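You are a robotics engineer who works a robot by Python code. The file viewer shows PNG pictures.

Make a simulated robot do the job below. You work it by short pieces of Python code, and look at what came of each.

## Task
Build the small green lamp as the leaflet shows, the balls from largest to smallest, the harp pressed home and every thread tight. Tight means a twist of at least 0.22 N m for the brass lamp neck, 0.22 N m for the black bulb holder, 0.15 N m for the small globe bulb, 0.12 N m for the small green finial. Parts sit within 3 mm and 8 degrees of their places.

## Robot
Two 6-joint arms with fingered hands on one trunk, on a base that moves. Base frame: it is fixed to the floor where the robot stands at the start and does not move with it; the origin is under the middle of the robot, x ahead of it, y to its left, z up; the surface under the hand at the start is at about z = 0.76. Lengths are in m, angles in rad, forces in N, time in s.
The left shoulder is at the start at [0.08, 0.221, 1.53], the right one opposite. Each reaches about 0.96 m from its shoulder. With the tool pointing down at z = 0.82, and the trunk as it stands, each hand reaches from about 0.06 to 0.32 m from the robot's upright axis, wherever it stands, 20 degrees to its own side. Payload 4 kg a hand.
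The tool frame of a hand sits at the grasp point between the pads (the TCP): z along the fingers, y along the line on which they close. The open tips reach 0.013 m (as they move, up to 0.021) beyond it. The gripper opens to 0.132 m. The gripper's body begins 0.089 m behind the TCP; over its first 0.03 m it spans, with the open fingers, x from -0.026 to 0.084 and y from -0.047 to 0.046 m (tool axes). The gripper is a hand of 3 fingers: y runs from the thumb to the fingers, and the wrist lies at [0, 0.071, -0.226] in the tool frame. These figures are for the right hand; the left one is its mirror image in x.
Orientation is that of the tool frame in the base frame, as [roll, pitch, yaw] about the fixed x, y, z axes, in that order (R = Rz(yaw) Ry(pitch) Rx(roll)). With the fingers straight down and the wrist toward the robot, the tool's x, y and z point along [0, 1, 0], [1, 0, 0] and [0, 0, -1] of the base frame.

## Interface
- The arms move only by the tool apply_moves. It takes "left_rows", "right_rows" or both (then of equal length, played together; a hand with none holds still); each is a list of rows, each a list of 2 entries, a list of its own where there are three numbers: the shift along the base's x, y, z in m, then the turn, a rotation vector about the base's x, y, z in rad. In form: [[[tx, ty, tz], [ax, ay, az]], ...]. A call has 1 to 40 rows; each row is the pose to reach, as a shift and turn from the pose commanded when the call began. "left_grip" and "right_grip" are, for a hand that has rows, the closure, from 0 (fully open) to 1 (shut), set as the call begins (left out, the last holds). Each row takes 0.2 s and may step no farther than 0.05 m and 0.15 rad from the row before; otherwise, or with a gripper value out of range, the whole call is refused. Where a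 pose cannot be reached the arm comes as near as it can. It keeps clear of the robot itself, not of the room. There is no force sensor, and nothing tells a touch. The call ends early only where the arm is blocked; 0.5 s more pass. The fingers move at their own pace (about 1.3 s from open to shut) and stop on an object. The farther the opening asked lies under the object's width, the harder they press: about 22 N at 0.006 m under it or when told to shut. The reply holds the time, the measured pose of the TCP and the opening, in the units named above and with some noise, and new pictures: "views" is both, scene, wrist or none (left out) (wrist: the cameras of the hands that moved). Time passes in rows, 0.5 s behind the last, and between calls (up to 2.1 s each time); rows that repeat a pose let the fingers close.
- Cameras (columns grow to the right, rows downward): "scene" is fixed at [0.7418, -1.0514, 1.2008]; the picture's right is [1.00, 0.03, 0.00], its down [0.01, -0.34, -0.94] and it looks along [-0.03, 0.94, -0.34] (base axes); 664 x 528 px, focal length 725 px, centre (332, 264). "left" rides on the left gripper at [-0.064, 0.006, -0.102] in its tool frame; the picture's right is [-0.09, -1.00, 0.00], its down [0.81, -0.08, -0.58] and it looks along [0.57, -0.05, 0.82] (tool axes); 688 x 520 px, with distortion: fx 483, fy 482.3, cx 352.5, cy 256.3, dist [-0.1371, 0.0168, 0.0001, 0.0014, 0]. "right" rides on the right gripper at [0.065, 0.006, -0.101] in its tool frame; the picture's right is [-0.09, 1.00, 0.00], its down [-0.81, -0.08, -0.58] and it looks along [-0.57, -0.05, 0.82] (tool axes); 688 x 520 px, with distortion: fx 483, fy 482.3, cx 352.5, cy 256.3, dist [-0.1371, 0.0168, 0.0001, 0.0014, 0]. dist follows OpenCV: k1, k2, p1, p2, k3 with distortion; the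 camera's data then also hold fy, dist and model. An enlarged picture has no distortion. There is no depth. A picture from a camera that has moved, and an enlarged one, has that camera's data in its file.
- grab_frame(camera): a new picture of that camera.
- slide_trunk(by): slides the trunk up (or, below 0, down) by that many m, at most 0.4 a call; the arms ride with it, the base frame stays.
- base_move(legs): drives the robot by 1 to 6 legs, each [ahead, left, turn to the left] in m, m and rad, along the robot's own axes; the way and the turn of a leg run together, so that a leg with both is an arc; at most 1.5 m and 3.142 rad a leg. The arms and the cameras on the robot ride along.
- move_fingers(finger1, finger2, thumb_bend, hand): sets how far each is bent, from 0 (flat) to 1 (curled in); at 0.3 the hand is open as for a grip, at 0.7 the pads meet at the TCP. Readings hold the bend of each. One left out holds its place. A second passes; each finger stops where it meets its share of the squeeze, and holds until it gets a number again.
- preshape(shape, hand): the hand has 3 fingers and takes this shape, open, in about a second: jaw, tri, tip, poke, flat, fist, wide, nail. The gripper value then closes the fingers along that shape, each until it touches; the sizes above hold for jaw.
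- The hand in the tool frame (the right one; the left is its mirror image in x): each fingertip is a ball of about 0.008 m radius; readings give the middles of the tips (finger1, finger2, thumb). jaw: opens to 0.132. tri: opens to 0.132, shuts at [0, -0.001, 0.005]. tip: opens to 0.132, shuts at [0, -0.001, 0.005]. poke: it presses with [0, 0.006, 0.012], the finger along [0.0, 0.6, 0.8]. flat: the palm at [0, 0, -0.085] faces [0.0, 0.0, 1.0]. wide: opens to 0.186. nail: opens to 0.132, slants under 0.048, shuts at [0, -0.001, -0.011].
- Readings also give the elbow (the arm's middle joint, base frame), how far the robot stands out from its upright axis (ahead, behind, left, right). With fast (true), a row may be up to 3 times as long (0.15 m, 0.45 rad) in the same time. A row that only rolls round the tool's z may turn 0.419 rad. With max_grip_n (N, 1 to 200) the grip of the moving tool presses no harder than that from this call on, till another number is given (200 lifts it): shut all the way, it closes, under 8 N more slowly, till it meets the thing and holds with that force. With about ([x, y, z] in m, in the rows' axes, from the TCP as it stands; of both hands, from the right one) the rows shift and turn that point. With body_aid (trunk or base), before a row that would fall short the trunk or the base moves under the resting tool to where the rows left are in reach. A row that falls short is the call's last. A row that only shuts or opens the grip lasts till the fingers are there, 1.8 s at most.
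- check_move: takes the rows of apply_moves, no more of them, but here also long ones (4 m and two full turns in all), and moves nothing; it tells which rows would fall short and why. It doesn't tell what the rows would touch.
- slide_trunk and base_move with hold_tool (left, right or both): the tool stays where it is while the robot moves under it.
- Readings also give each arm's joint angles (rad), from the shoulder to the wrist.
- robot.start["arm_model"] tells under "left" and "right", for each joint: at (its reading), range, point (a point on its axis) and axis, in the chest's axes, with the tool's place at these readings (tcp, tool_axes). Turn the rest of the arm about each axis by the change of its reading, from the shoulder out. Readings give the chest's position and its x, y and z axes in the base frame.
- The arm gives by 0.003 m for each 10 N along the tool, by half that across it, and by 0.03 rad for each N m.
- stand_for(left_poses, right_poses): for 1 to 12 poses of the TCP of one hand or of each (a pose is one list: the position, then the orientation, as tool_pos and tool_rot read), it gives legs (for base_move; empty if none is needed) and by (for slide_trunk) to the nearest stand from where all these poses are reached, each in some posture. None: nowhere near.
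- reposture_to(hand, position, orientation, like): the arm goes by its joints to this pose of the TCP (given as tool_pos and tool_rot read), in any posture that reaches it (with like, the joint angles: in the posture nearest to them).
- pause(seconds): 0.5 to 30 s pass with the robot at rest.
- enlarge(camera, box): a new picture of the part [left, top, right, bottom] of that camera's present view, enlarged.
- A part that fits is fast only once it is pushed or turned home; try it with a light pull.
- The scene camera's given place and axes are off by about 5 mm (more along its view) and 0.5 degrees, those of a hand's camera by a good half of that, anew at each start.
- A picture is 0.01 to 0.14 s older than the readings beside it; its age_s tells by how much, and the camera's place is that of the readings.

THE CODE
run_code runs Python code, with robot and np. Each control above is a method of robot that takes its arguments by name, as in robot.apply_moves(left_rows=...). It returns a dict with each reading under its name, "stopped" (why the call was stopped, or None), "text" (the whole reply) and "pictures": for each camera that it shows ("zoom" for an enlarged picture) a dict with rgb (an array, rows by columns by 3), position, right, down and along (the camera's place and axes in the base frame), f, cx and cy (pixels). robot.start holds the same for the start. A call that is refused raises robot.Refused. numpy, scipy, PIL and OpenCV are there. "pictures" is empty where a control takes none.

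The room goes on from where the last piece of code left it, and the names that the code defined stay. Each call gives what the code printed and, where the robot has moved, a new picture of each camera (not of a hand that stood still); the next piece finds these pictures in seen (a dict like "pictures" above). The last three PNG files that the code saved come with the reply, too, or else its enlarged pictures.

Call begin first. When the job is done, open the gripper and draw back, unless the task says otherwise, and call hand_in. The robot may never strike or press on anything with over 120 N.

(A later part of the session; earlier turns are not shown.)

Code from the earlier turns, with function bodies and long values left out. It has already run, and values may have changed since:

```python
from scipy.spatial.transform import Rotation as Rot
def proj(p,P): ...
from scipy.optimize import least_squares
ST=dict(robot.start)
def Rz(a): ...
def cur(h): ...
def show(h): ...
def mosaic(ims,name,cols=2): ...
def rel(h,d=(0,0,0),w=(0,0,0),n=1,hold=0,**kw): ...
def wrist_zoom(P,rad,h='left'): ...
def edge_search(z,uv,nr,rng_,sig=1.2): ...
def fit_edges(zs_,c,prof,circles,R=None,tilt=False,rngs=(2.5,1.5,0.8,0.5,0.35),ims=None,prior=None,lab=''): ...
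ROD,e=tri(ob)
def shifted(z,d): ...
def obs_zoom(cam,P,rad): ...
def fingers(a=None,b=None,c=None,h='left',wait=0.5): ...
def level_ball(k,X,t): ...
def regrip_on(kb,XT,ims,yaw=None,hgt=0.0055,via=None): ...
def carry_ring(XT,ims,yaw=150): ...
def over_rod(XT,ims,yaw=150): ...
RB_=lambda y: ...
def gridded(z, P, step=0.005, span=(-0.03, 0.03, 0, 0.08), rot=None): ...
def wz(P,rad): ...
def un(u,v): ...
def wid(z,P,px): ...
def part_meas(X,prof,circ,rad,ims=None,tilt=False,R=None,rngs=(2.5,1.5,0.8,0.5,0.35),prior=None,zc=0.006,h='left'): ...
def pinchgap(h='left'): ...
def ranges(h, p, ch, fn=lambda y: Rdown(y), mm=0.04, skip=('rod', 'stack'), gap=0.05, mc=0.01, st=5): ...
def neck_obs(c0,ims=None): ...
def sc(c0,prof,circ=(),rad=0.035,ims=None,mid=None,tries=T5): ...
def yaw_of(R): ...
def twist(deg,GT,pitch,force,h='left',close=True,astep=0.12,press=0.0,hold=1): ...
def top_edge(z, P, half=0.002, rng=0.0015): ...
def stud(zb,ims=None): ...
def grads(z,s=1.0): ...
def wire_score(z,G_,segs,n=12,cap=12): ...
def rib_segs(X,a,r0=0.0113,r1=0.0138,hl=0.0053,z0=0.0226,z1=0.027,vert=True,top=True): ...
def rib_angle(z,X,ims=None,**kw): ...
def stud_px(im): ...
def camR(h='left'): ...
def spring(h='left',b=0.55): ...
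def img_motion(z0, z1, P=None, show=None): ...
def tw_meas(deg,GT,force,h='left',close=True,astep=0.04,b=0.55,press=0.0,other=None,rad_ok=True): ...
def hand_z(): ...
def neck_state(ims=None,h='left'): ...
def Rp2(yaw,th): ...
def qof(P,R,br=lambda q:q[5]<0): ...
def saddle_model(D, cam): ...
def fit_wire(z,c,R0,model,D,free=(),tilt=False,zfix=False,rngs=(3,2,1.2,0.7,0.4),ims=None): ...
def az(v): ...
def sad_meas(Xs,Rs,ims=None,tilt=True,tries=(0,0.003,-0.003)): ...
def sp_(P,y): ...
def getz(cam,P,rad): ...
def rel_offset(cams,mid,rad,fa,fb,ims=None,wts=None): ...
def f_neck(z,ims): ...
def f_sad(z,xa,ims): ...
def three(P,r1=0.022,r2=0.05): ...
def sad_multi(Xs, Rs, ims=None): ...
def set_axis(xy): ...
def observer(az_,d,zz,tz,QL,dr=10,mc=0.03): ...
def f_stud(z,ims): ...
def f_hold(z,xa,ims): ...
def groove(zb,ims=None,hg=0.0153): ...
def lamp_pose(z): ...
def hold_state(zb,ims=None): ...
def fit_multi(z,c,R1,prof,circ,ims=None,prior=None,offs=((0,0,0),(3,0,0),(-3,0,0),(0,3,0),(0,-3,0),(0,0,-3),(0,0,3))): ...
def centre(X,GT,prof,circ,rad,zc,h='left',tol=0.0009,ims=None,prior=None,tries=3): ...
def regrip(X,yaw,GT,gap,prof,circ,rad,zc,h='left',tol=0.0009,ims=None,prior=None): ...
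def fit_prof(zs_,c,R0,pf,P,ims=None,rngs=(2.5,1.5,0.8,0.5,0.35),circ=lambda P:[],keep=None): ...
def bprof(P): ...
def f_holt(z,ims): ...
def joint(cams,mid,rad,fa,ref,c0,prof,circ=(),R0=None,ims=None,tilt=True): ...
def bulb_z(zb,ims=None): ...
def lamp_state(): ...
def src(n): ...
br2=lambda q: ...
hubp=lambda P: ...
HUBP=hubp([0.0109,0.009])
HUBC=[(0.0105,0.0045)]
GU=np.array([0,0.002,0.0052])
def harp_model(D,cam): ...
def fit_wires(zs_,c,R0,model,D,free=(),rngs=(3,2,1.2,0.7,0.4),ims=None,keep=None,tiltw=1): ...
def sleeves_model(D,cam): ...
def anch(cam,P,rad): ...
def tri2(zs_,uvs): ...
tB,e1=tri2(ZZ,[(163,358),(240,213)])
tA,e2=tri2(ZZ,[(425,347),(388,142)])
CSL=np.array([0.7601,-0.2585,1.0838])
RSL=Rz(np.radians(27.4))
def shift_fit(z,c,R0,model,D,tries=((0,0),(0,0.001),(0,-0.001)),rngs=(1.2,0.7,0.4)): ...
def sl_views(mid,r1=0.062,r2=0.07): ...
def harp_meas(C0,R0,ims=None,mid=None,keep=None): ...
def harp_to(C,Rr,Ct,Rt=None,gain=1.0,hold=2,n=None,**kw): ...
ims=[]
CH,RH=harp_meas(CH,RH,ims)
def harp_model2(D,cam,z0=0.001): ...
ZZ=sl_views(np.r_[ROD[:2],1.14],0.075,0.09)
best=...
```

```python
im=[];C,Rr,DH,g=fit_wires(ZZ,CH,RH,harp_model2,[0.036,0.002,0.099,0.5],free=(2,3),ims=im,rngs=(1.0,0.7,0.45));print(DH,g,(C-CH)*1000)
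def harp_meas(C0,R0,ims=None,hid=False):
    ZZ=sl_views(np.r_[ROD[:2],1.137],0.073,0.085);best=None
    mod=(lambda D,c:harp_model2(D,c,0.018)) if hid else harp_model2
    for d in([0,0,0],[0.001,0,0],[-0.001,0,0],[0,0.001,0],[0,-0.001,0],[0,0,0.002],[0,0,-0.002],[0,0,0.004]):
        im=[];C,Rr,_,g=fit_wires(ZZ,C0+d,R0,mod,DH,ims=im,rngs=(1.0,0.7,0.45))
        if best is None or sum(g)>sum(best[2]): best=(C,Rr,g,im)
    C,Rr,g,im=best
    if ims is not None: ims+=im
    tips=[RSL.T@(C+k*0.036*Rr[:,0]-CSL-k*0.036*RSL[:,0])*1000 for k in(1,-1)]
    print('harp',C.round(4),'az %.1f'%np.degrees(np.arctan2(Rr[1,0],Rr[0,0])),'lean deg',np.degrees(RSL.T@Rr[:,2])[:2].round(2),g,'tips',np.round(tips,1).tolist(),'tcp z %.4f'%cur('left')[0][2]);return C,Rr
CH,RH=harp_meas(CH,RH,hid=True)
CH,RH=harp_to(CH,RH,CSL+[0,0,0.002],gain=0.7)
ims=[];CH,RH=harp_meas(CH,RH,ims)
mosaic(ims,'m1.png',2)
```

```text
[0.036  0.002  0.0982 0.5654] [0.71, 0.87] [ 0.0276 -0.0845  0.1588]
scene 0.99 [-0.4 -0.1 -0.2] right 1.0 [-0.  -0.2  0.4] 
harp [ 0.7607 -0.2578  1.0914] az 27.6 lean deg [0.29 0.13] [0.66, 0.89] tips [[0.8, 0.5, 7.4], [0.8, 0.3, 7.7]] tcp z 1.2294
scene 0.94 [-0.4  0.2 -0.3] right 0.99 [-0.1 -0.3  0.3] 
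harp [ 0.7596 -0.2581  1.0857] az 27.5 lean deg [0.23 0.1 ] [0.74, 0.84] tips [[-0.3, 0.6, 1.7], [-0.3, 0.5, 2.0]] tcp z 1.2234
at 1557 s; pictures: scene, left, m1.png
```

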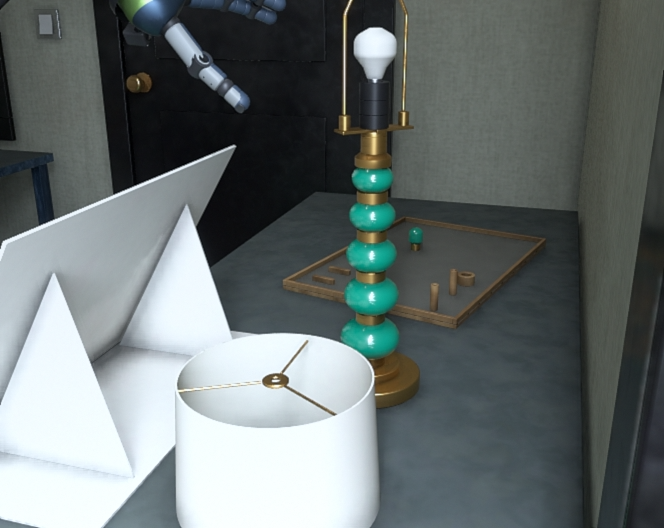

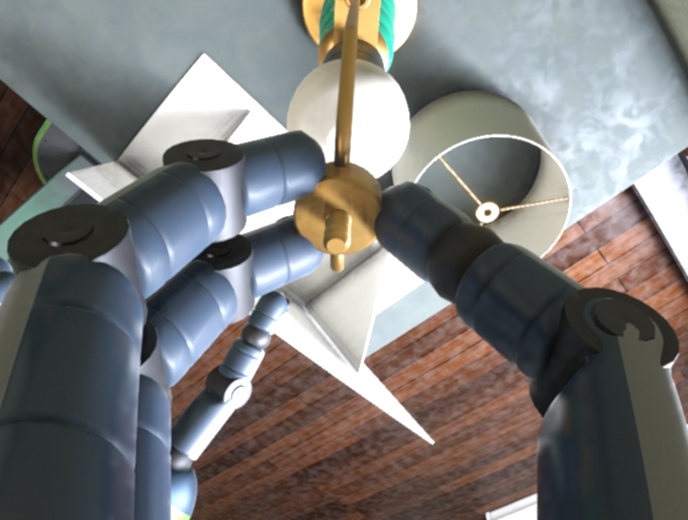

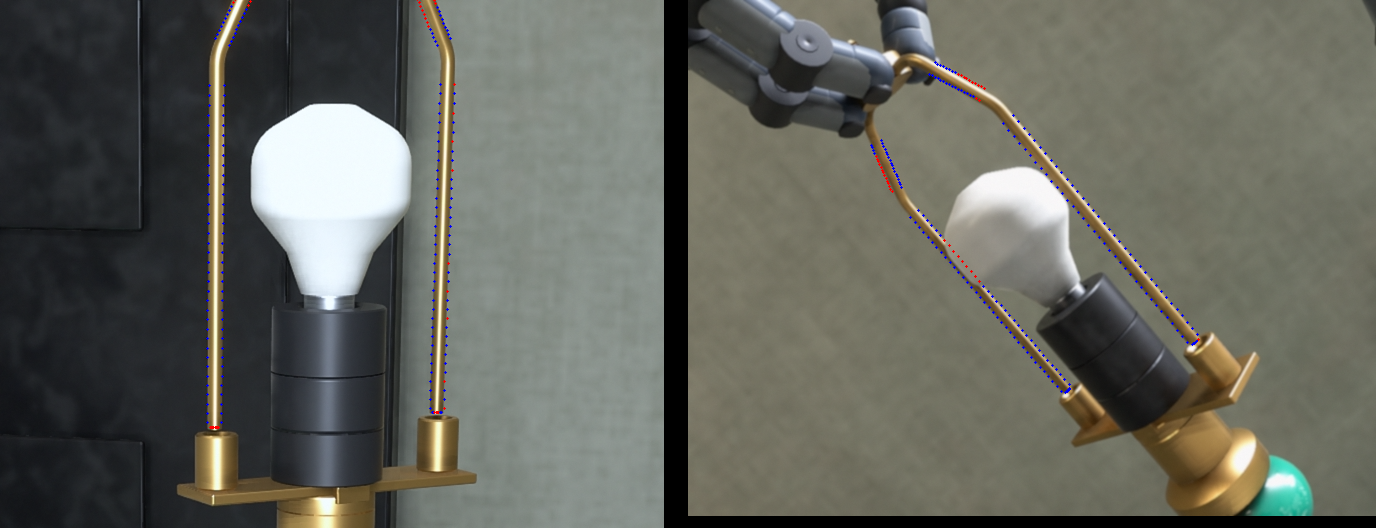

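```python
ZZ=sl_views(np.r_[ROD[:2],1.137],0.073,0.085);best=None
for zk in(0.097,0.098,0.099,0.1):
  for sl in(0.48,0.52):
    C,Rr,D,g=fit_wires(ZZ,CH,RH,harp_model2,[0.036,0.002,zk,sl],free=(2,3),rngs=(0.7,0.45))
    if best is None or sum(g)>sum(best[0]): best=(g,D,C)
print(best);DH=best[1]
CH,RH=harp_meas(CH,RH,hid=True)
CH,RH=harp_to(CH,RH,CSL+[0,0,-0.003],gain=0.6,n=3)
ims=[];CH,RH=harp_meas(CH,RH,ims,hid=True)
mosaic(ims,'m1.png',2)
```

```text
scene 0.96 [-0.4 -0.4 -0.1] right 0.99 [-0.1 -0.2  0.3] 
([0.7, 0.86], array([0.036 , 0.002 , 0.0974, 0.5286]), array([ 0.7596, -0.2582,  1.0855]))
scene 0.96 [-0.4 -0.4 -0.1] right 0.96 [-0.  -0.2  0.2] 
harp [ 0.7596 -0.2582  1.086 ] az 27.5 lean deg [0.22 0.14] [0.77, 0.86] tips [[-0.3, 0.5, 2.1], [-0.3, 0.5, 2.4]] tcp z 1.2234
scene 0.82 [-0.4 -0.4 -0.1] right 1.0 [-0.1 -0.3  0.6] 
harp [ 0.7606 -0.2583  1.0806] az 27.4 lean deg [-0.34 -0.2 ] [0.89, 0.8] tips [[0.6, -0.1, -3.0], [0.6, -0.1, -3.5]] tcp z 1.2175
at 1558 s; pictures: scene, left, m1.png
```

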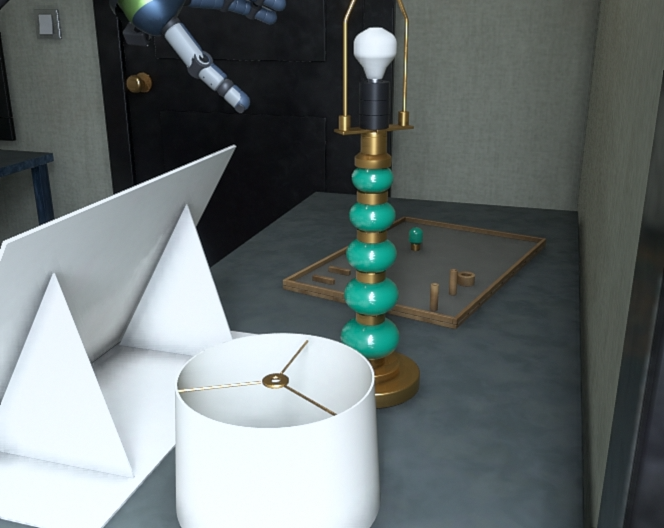

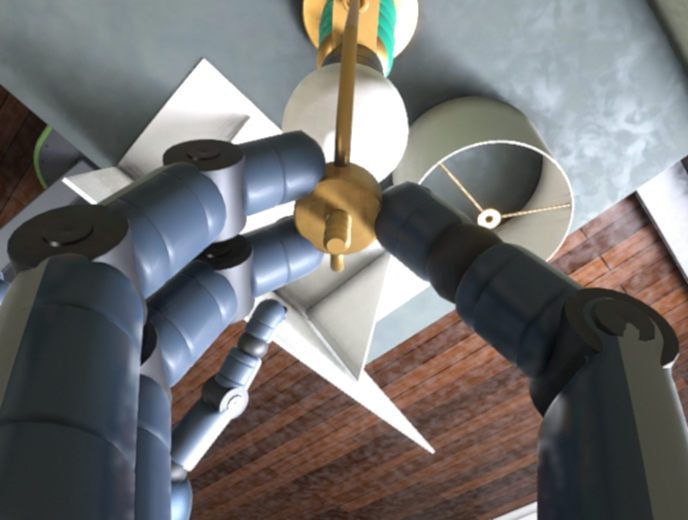

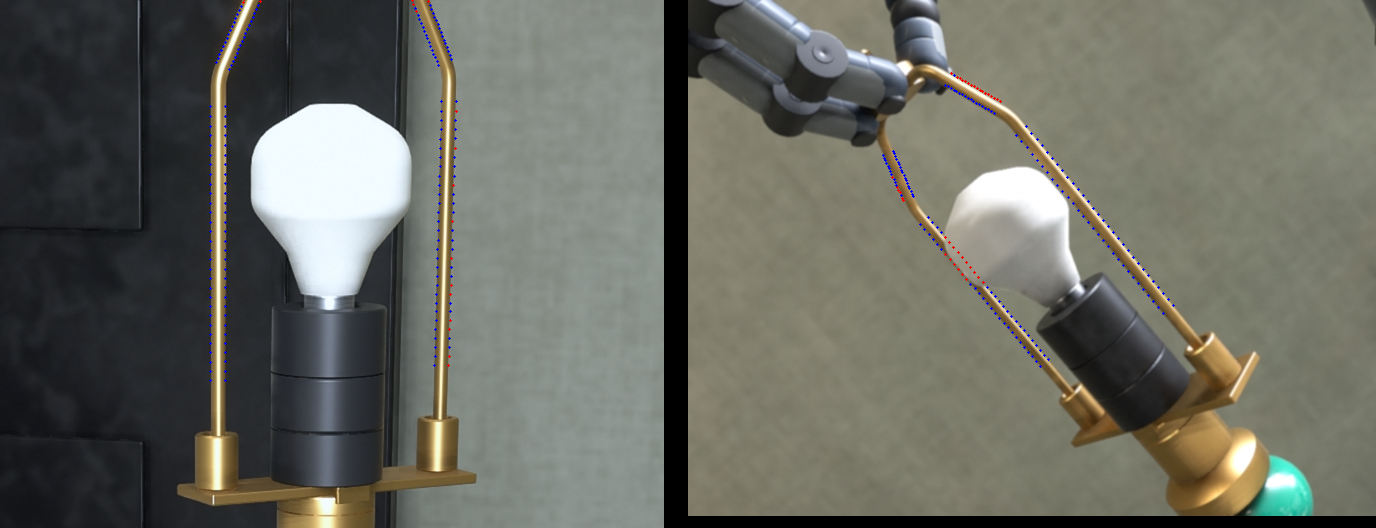

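```python
def hub_in_hand(ims=None):
    p,R=cur('left');z=wrist_zoom(p+R@GU,0.025);X,Rx,inl=fit_edges(z,p+R@GUH,HUBP,HUBC,tilt=False,ims=ims,rngs=(1.5,0.8,0.5,0.35));g=R.T@(X-p);print('hub in hand',(g*1000).round(2),inl);return g
GUH=np.array([0,0.0035,0.0055]);GUH=hub_in_hand()
cmdz=-0.003
for k in range(3):
    rel('left',[0,0,-0.002],n=2,hold=2);cmdz-=0.002;print('cmd %.1f'%(cmdz*1000),end=' ')
    ims=[];Cn,RH=harp_meas(CH-[0,0,0.0015],RH,ims,hid=True);dz=Cn[2]-CH[2];CH=Cn;hub_in_hand()
    if dz>-0.0008: break
mosaic(ims,'m1.png',2)
```

```text
hub in hand [-0.74  4.06  5.51] [0.6]
cmd -5.0 scene 0.81 [-0.5 -0.4 -0.1] right 1.0 [-0.1 -0.2  0.5] 
harp [ 0.7607 -0.2589  1.0786] az 27.5 lean deg [-0.22 -0.42] [0.92, 0.82] tips [[0.3, -0.5, -5.1], [0.3, -0.7, -5.4]] tcp z 1.2165
hub in hand [-0.74  4.03  5.51] [0.61]
cmd -7.0 scene 0.79 [-0.4  0.2 -0.3] right 0.99 [-0.1 -0.2  0.5] 
harp [ 0.7603 -0.2589  1.077 ] az 27.4 lean deg [-0.39 -0.21] [0.86, 0.77] tips [[0.0, -0.5, -6.5], [0.0, -0.5, -7.0]] tcp z 1.2141
hub in hand [-0.79  4.03  5.46] [0.6]
cmd -9.0 scene 0.81 [-0.4 -0.1 -0.2] right 0.99 [-0.1 -0.2  0.5] 
harp [ 0.7601 -0.2582  1.0749] az 27.4 lean deg [-0.25 -0.19] [0.87, 0.82] tips [[0.2, 0.3, -8.7], [0.2, 0.3, -9.0]] tcp z 1.2120
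hub in hand [-0.7   3.81  5.53] [0.6]
at 1561 s; pictures: scene, left, m1.png
```

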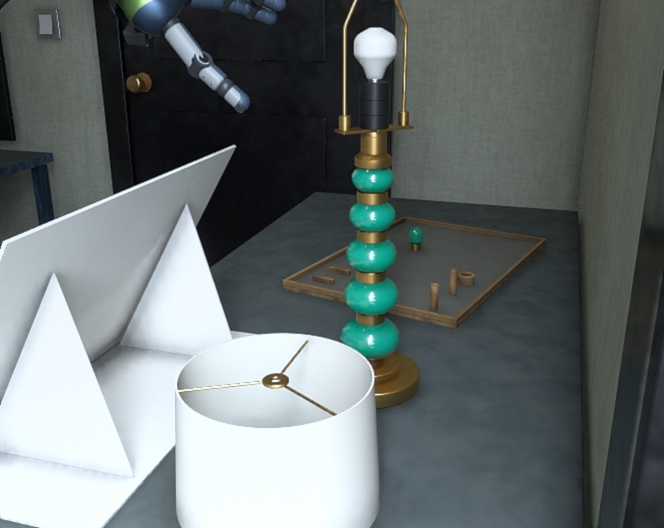

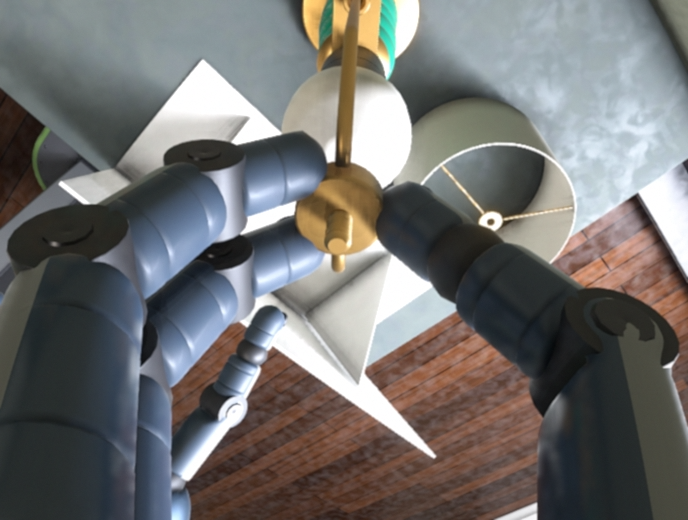

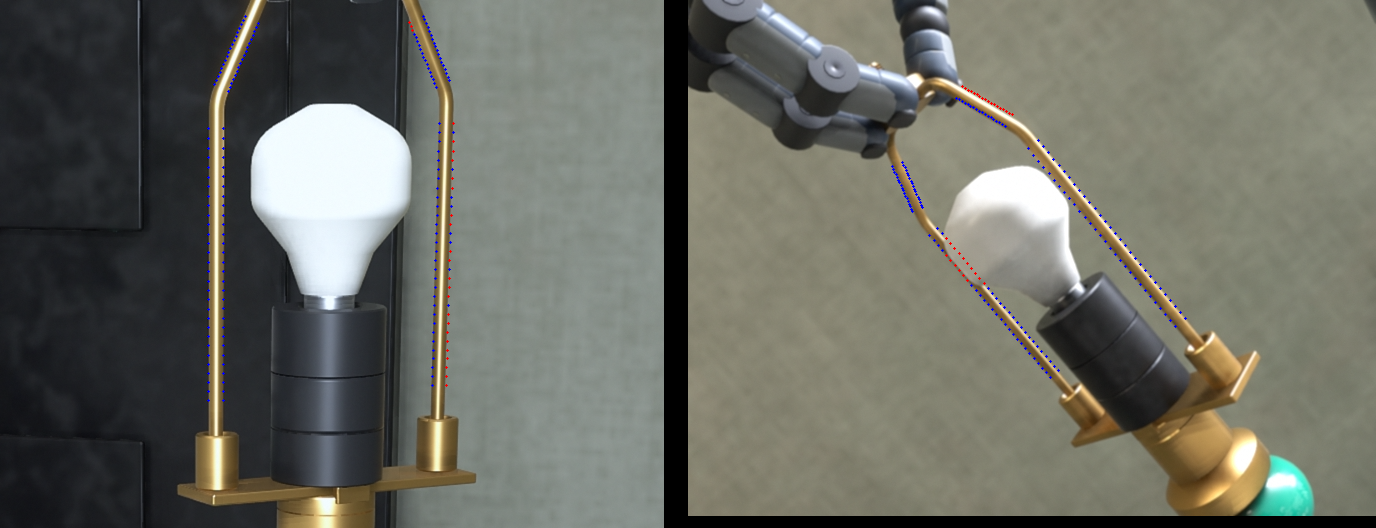

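```python
for k in range(5):
    rel('left',[0,0,-0.0015],n=2,hold=2);cmdz-=0.0015;print('cmd %.1f'%(cmdz*1000),end=' ')
    ims=[];Cn,RH=harp_meas(CH-[0,0,0.001],RH,ims,hid=True);dz=Cn[2]-CH[2];CH=Cn;hub_in_hand()
    if CH[2]-CSL[2]-cmdz>0.002: break
mosaic(ims,'m1.png',2)
```

```text
cmd -10.5 scene 0.81 [-0.4 -0.1 -0.1] right 0.99 [-0.1 -0.3  0.5] 
harp [ 0.76   -0.2583  1.0739] az 27.5 lean deg [-0.15 -0.42] [0.85, 0.82] tips [[0.0, 0.3, -9.8], [0.0, 0.2, -10.0]] tcp z 1.2107
hub in hand [-0.68  3.69  5.55] [0.6]
cmd -12.0 scene 0.81 [-0.5 -0.1 -0.2] right 0.96 [-0.1 -0.3  0.4] 
harp [ 0.76   -0.2583  1.072 ] az 27.6 lean deg [-0.06 -0.52] [0.93, 0.78] tips [[-0.0, 0.3, -11.7], [-0.0, 0.1, -11.8]] tcp z 1.2103
hub in hand [-0.72  3.67  5.36] [0.6]
cmd -13.5 scene 0.79 [-0.4  0.2 -0.3] right 0.99 [-0.2 -0.8 -0.1] 
harp [ 0.7602 -0.2587  1.0723] az 27.6 lean deg [ 0.05 -0.14] [0.93, 0.83] tips [[-0.0, -0.1, -11.5], [0.0, -0.4, -11.5]] tcp z 1.2084
hub in hand [-0.81  3.82  5.01] [0.58]
at 1564 s; pictures: scene, left, m1.png
```

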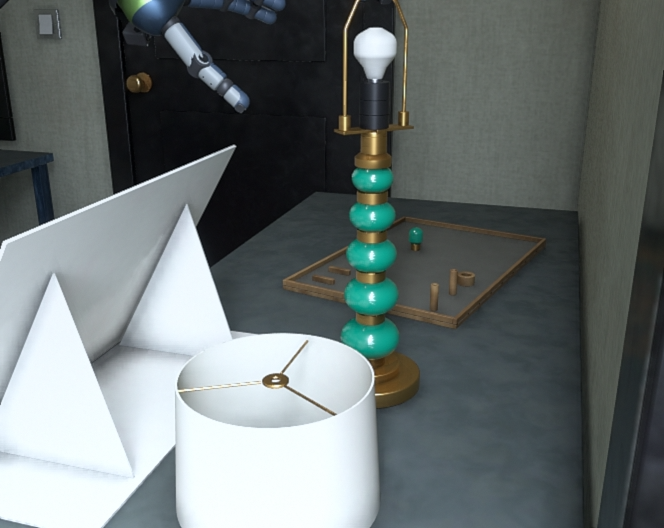

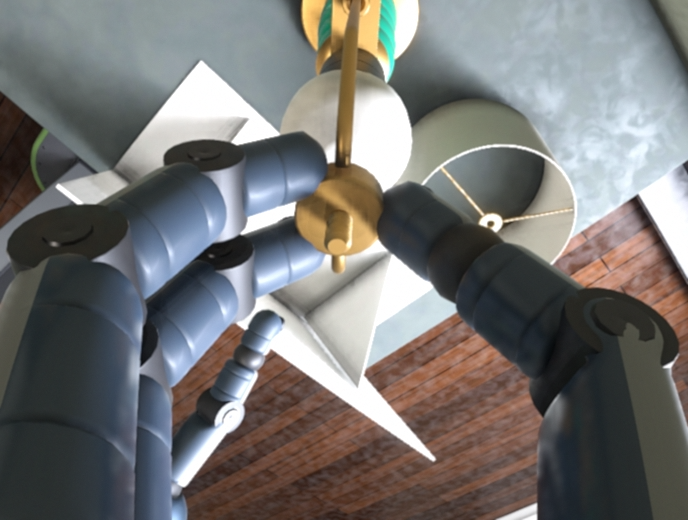

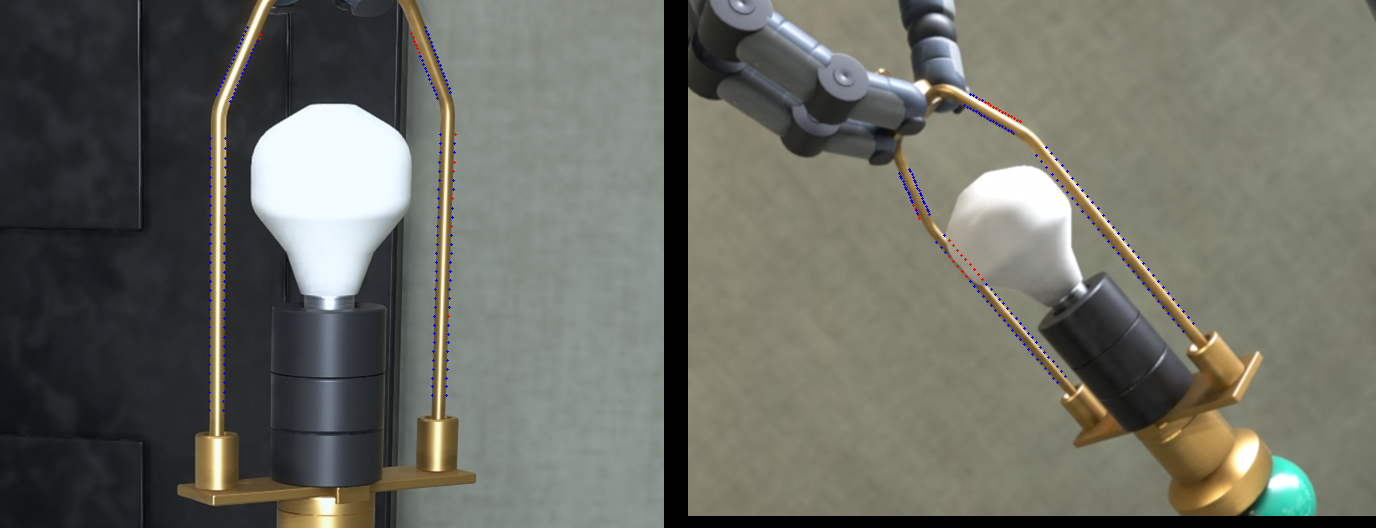

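```python
rel('left',[0,0,0],hold=3,grip=1.0,max_grip_n=200);print(ST['left_finger_gap'],ST['left_fingertips'])
z0=CH[2]
for k in range(4):
    rel('left',[0,0,-0.0015],n=2,hold=2);cmdz-=0.0015;print('cmd %.1f'%(cmdz*1000),end=' ')
    ims=[];Cn,RH=harp_meas(CH-[0,0,0.001],RH,ims,hid=True);dz=Cn[2]-CH[2];CH=Cn;g=hub_in_hand()
    if CH[2]<z0-0.0015 or g[2]<0.002: break
mosaic(ims,'m1.png',2)
```

```text
0.0119 [[-0.0123, 0.0146, 0.0056], [0.0125, 0.0142, 0.0042], [0.0005, -0.012, 0.003]]
cmd -15.0 scene 0.79 [-0.4  0.2 -0.3] right 0.97 [-0.2 -0.8 -0.1] 
harp [ 0.7603 -0.2587  1.0723] az 27.7 lean deg [0.07 0.14] [0.98, 0.79] tips [[0.0, -0.1, -11.5], [0.0, -0.5, -11.4]] tcp z 1.2079
hub in hand [-0.87  4.25  4.41] [0.63]
cmd -16.5 scene 0.79 [-0.4  0.2 -0.3] right 0.97 [-0.2 -0.7 -0.1] 
harp [ 0.7603 -0.2588  1.0724] az 27.7 lean deg [0.11 0.23] [0.96, 0.81] tips [[-0.0, -0.1, -11.4], [-0.0, -0.6, -11.3]] tcp z 1.2082
hub in hand [-0.87  4.27  4.28] [0.61]
cmd -18.0 scene 0.94 [-0.4 -0.4 -0.1] right 0.96 [-0.2 -0.7 -0.2] 
harp [ 0.7602 -0.2588  1.0721] az 27.8 lean deg [-0.04  0.2 ] [0.93, 0.91] tips [[-0.0, -0.1, -11.7], [-0.0, -0.5, -11.7]] tcp z 1.2080
hub in hand [-1.    4.21  4.03] [0.61]
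cmd -19.5 scene 0.79 [-0.5  0.2 -0.3] right 0.97 [-0.1 -0.9 -0.4] 
harp [ 0.7603 -0.2587  1.0722] az 27.8 lean deg [0.05 0.15] [0.9, 0.93] tips [[0.0, -0.0, -11.7], [0.0, -0.5, -11.6]] tcp z 1.2078
hub in hand [-0.93  4.21  3.92] [0.63]
at 1568 s; pictures: scene, m1.png
```

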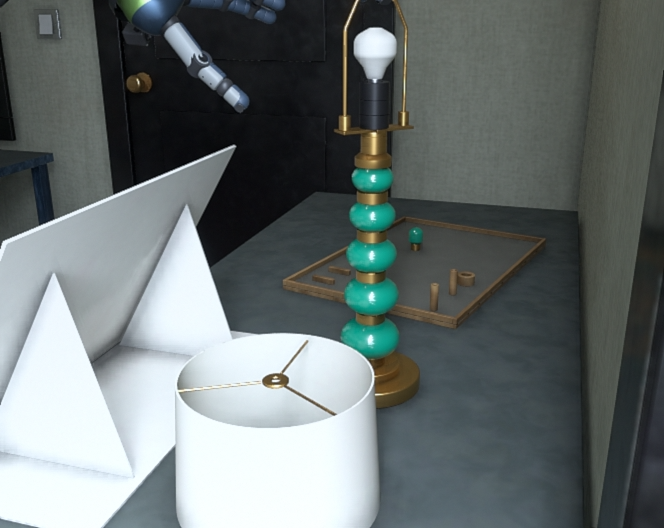

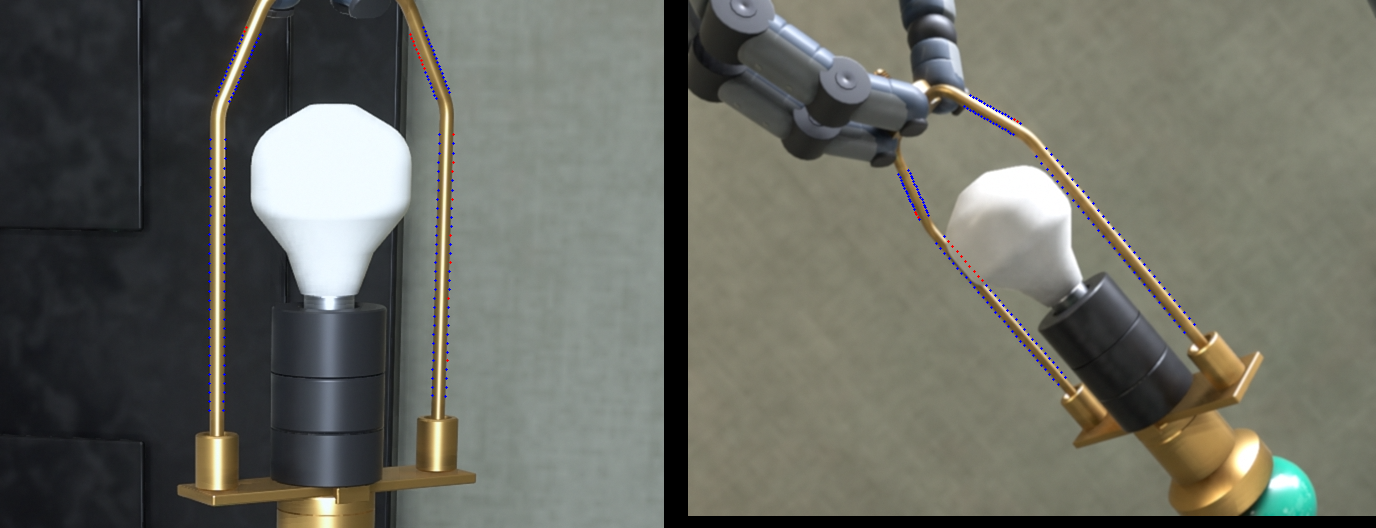

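```python
rel('left',[0,0,0.005],n=3,hold=2);cmdz+=0.005
for k in range(4):
    print('cmd %.1f'%(cmdz*1000),end=' ')
    ims=[];CH,RH=harp_meas(CH,RH,ims,hid=True);g=hub_in_hand()
    if CH[2]>z0+0.001 or k==3: break
    rel('left',[0,0,0.0015],n=2,hold=2);cmdz+=0.0015
mosaic(ims,'m1.png',2)
```

```text
cmd -14.5 scene 0.79 [-0.5  0.2 -0.3] right 0.93 [-0.1 -0.9 -0.3] 
harp [ 0.7602 -0.2587  1.0721] az 27.8 lean deg [0.17 0.09] [0.94, 0.94] tips [[-0.0, 0.0, -11.8], [-0.0, -0.5, -11.6]] tcp z 1.2083
hub in hand [-0.9   4.15  4.36] [0.63]
cmd -13.0 scene 0.79 [-0.5  0.2 -0.3] right 0.82 [-0.2 -0.7 -0.2] 
harp [ 0.7603 -0.2588  1.0723] az 27.8 lean deg [-0.04  0.23] [1.0, 0.89] tips [[0.1, -0.1, -11.5], [0.1, -0.7, -11.6]] tcp z 1.2086
hub in hand [-0.98  4.02  4.64] [0.6]
cmd -11.5 scene 0.79 [-0.5  0.2 -0.3] right 0.71 [ 0.1  0.1 -0.6] 
harp [ 0.7603 -0.2588  1.0726] az 28.2 lean deg [-0.06 -0.02] [0.97, 0.92] tips [[0.0, 0.2, -11.1], [0.0, -0.8, -11.2]] tcp z 1.2089
hub in hand [-0.94  4.13  5.01] [0.6]
cmd -10.0 scene 0.87 [-0.4  0.2 -0.3] right 0.69 [-0.2 -0.3 -0.3] 
harp [ 0.7602 -0.2584  1.0726] az 28.1 lean deg [-0.04 -0.01] [0.97, 0.89] tips [[0.2, 0.5, -11.1], [0.2, -0.4, -11.2]] tcp z 1.2092
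hub in hand [-0.89  4.05  5.37] [0.61]
at 1572 s; pictures: scene, m1.png
```

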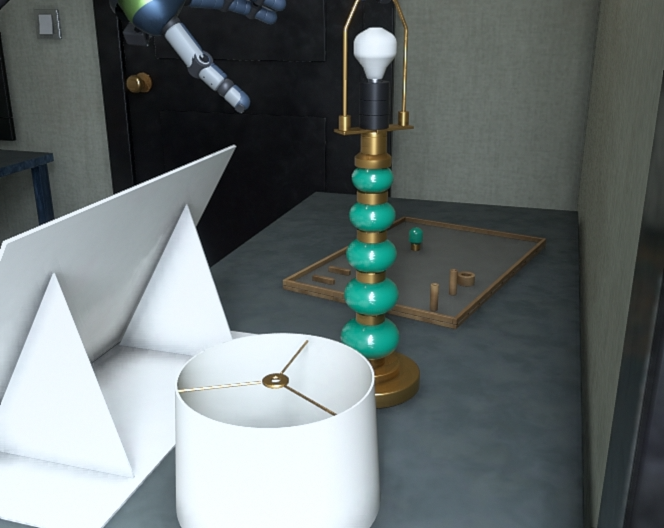

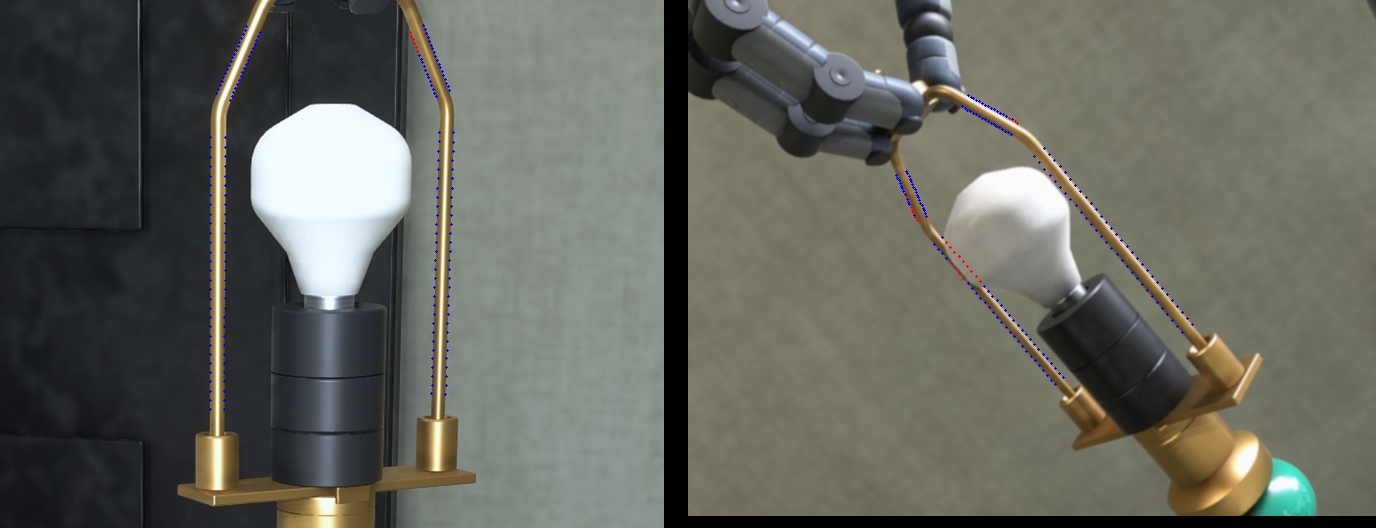

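```python
rel('left',[0,0,-0.002],n=2,hold=2);cmdz-=0.002
ZZ=[obs_zoom('scene',CSL,0.035),obs_zoom('right',CSL,0.04)]
ims=[];C_,R_,D_,g=fit_wires(ZZ,CSL,RSL,sleeves_model,[0.036,0.0058],ims=ims,rngs=(1.2,0.7,0.4),tiltw=300);print(C_,np.degrees(np.arctan2(R_[1,0],R_[0,0])),R_[:,2],g)
ims=[ZZ[0]['rgb'],np.rot90(ZZ[1]['rgb'],2),np.rot90(obs_zoom('right',CSL-0.036*RSL[:,0]-[0,0,0.005],0.018)['rgb'],2),obs_zoom('scene',np.r_[ROD[:2],0.79],0.06)['rgb']]
mosaic(ims,'m1.png',2);print(lamp_state())
```

```text
[ 0.7597 -0.2583  1.0836] 28.186016464476232 [ 0.0003 -0.0006  1.    ] [0.93, 0.97]
(np.float64(-0.19554812263045918), np.float64(0.19269184807058662))
at 1573 s; pictures: scene, m1.png
```

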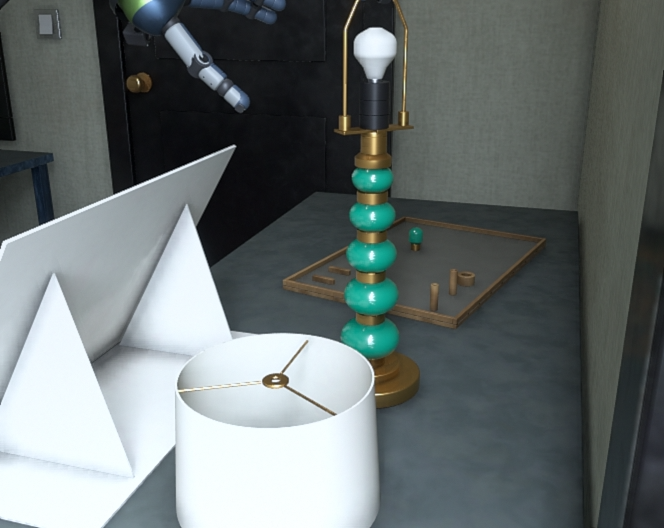

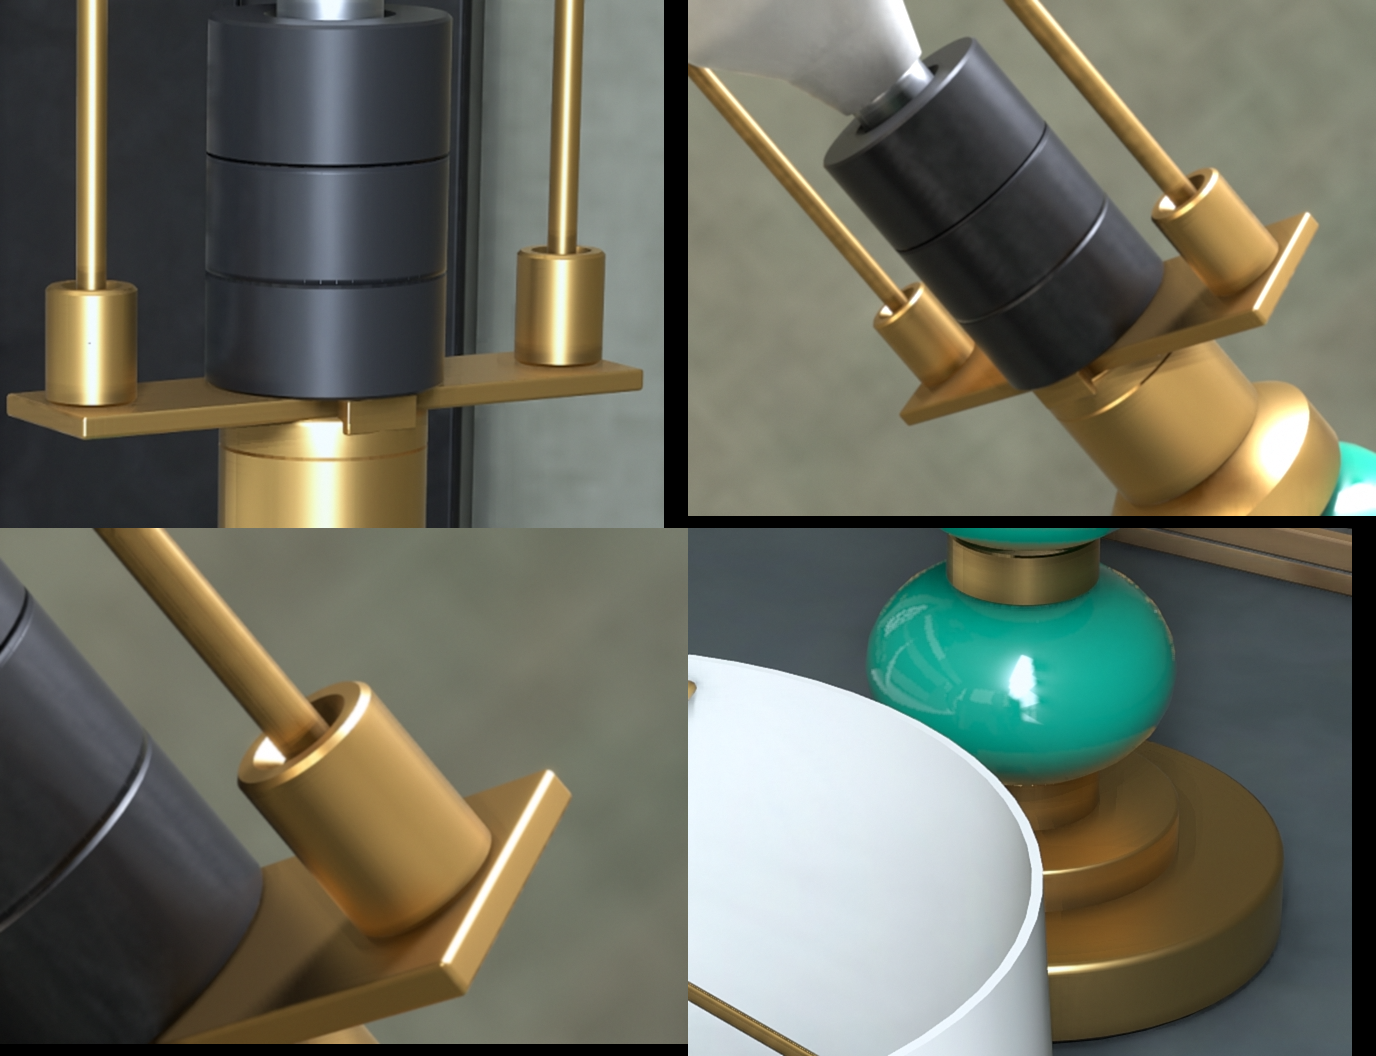

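```python
RSL=Rz(np.radians(28.1))
print('cmd %.1f'%(cmdz*1000),end=' ');CH,RH=harp_meas(CH,RH,hid=True);g=hub_in_hand();z0=CH[2]
rel('left',[0,0,-0.007],n=5,hold=2);cmdz-=0.007
for k in range(6):
    print('cmd %.1f'%(cmdz*1000),end=' ')
    ims=[];CH,RH=harp_meas(CH-[0,0,0.001],RH,ims,hid=True);g=hub_in_hand()
    F=((CH[2]-CSL[2])-cmdz-(0.0055-g[2]))/0.0003;print('  force about %.0f N'%F,ST['left_finger_gap'])
    if CH[2]<z0-0.0015 or g[2]<0.0022 or F>38: break
    rel('left',[0,0,-0.0015],n=2,hold=2);cmdz-=0.0015
mosaic(ims,'m1.png',2)
```

```text
cmd -12.0 scene 0.94 [-0.3  0.2 -0.3] right 1.0 [-0.   0.  -0.4] 
harp [ 0.7601 -0.2586  1.0723] az 28.2 lean deg [ 0.01 -0.11] [0.92, 0.95] tips [[-0.0, -0.0, -11.5], [-0.0, -0.1, -11.5]] tcp z 1.2090
hub in hand [-0.91  4.23  5.16] [0.6]
cmd -19.0 scene 0.94 [-0.3  0.2 -0.3] right 0.97 [-0.1 -0.2  0.8] 
harp [ 0.7601 -0.2587  1.0721] az 28.0 lean deg [ 0.08 -0.05] [0.87, 0.92] tips [[-0.1, -0.2, -11.7], [-0.1, -0.1, -11.6]] tcp z 1.2077
hub in hand [-0.96  4.26  4.18] [0.6]
  force about 20 N 0.0111
cmd -20.5 scene 0.94 [-0.3  0.2 -0.3] right 1.0 [-0.1 -0.2  0.9] 
harp [ 0.76   -0.2587  1.0721] az 28.0 lean deg [ 0.15 -0.03] [0.88, 0.91] tips [[-0.1, -0.2, -11.8], [-0.1, -0.1, -11.6]] tcp z 1.2075
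hub in hand [-0.94  4.23  3.98] [0.62]
  force about 24 N 0.0112
cmd -22.0 scene 0.94 [-0.3  0.2 -0.3] right 1.0 [-0.1 -0.2  0.8] 
harp [ 0.76   -0.2587  1.0721] az 28.0 lean deg [ 0.18 -0.01] [0.88, 0.92] tips [[-0.1, -0.2, -11.8], [-0.1, -0.1, -11.6]] tcp z 1.2072
hub in hand [-1.02  4.2   3.59] [0.67]
  force about 28 N 0.0119
cmd -23.5 scene 0.94 [-0.3  0.2 -0.3] right 1.0 [-0.1 -0.3  0.9] 
harp [ 0.7601 -0.2587  1.0726] az 28.1 lean deg [0.07 0.05] [0.99, 0.83] tips [[-0.1, -0.2, -11.3], [-0.1, -0.2, -11.2]] tcp z 1.2077
hub in hand [-1.02  4.26  3.49] [0.68]
  force about 34 N 0.0119
cmd -25.0 scene 0.9 [-0.3 -0.4 -0.1] right 0.99 [-0.1 -0.2  0.8] 
harp [ 0.7599 -0.2586  1.0721] az 28.1 lean deg [ 0.23 -0.03] [0.96, 0.92] tips [[-0.2, -0.0, -11.8], [-0.2, -0.1, -11.5]] tcp z 1.2076
hub in hand [-1.13  5.2   2.43] [0.65]
  force about 34 N 0.0148
cmd -26.5 scene 0.87 [-0.3 -0.1 -0.2] right 1.0 [-0.  -0.2 -0.2] 
harp [ 0.7602 -0.2587  1.0724] az 28.2 lean deg [0.1 0.1] [0.97, 0.82] tips [[-0.0, -0.1, -11.5], [-0.0, -0.2, -11.4]] tcp z 1.2072
hub in hand [-1.13  5.22  2.16] [0.7]
  force about 39 N 0.0149
at 1579 s; pictures: scene, left, m1.png
```

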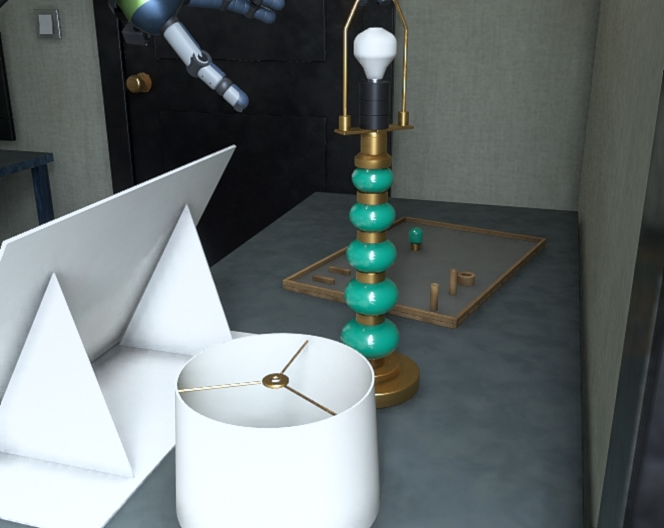

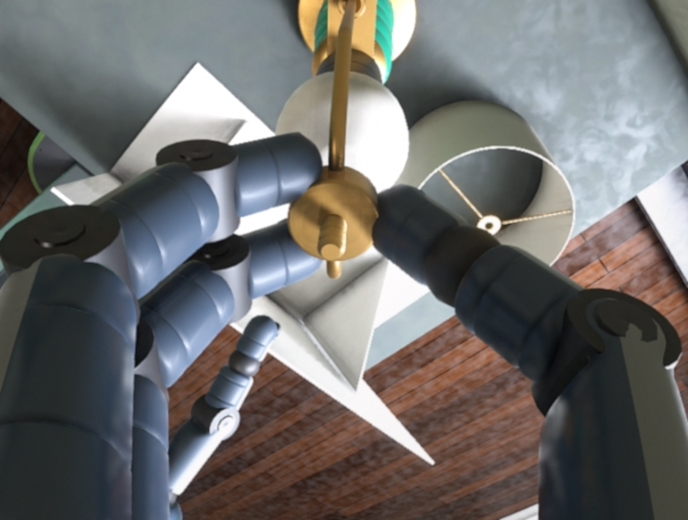

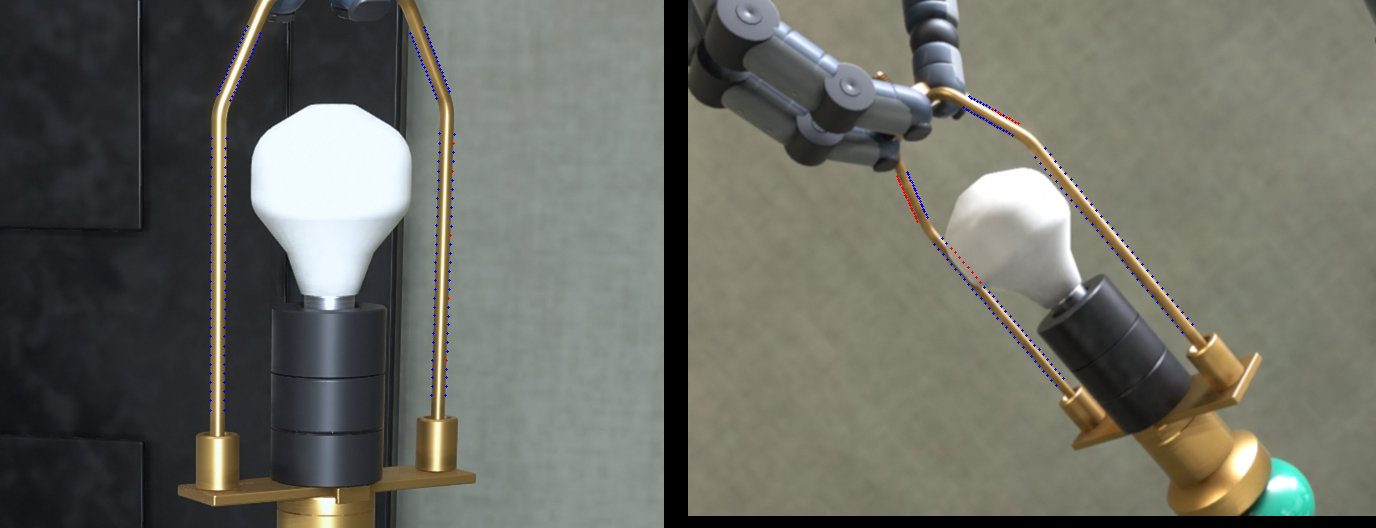

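```python
rel('left',[0,0,0.012],n=8,hold=2);cmdz+=0.012
print('cmd %.1f'%(cmdz*1000),end=' ');CH,RH=harp_meas(CH,RH,hid=True);g=hub_in_hand()
fingers(0.58,0.58,0.58)
ims=[];CH,RH=harp_meas(CH,RH,ims,hid=True);g=hub_in_hand(ims)
mosaic(ims,'m1.png',2);show('left')
```

```text
cmd -14.5 scene 0.82 [-0.4  0.2 -0.3] right 0.99 [-0.1 -0.3  0.1] 
harp [ 0.7603 -0.2587  1.0726] az 28.3 lean deg [0.03 0.11] [0.96, 0.85] tips [[0.1, -0.1, -11.2], [0.1, -0.4, -11.2]] tcp z 1.2068
hub in hand [-1.1   5.15  3.47] [0.71]
tips [[-12.2, 29.7, 4.9], [12.6, 29.9, 5.2], [0.7, -31.0, 4.1]] [0.57, 0.57, 0.57]
scene 0.94 [-0.4 -0.4 -0.1] right 1.0 [-0.1 -0.4  0. ] 
harp [ 0.7602 -0.2586  1.0722] az 28.3 lean deg [0.05 0.16] [0.96, 0.83] tips [[0.0, -0.0, -11.6], [0.0, -0.3, -11.5]] tcp z 1.2059
hub in hand [-0.6   5.04  2.33] [0.87]
left pos [ 0.762  -0.2629  1.2059] rot [ 3.109  0.023 -2.69 ] gap 0.0467 q [-0.415  0.876  0.     1.276  0.236 -1.52   2.78 ] t 1582.9
at 1583 s; pictures: scene, left, m1.png
```

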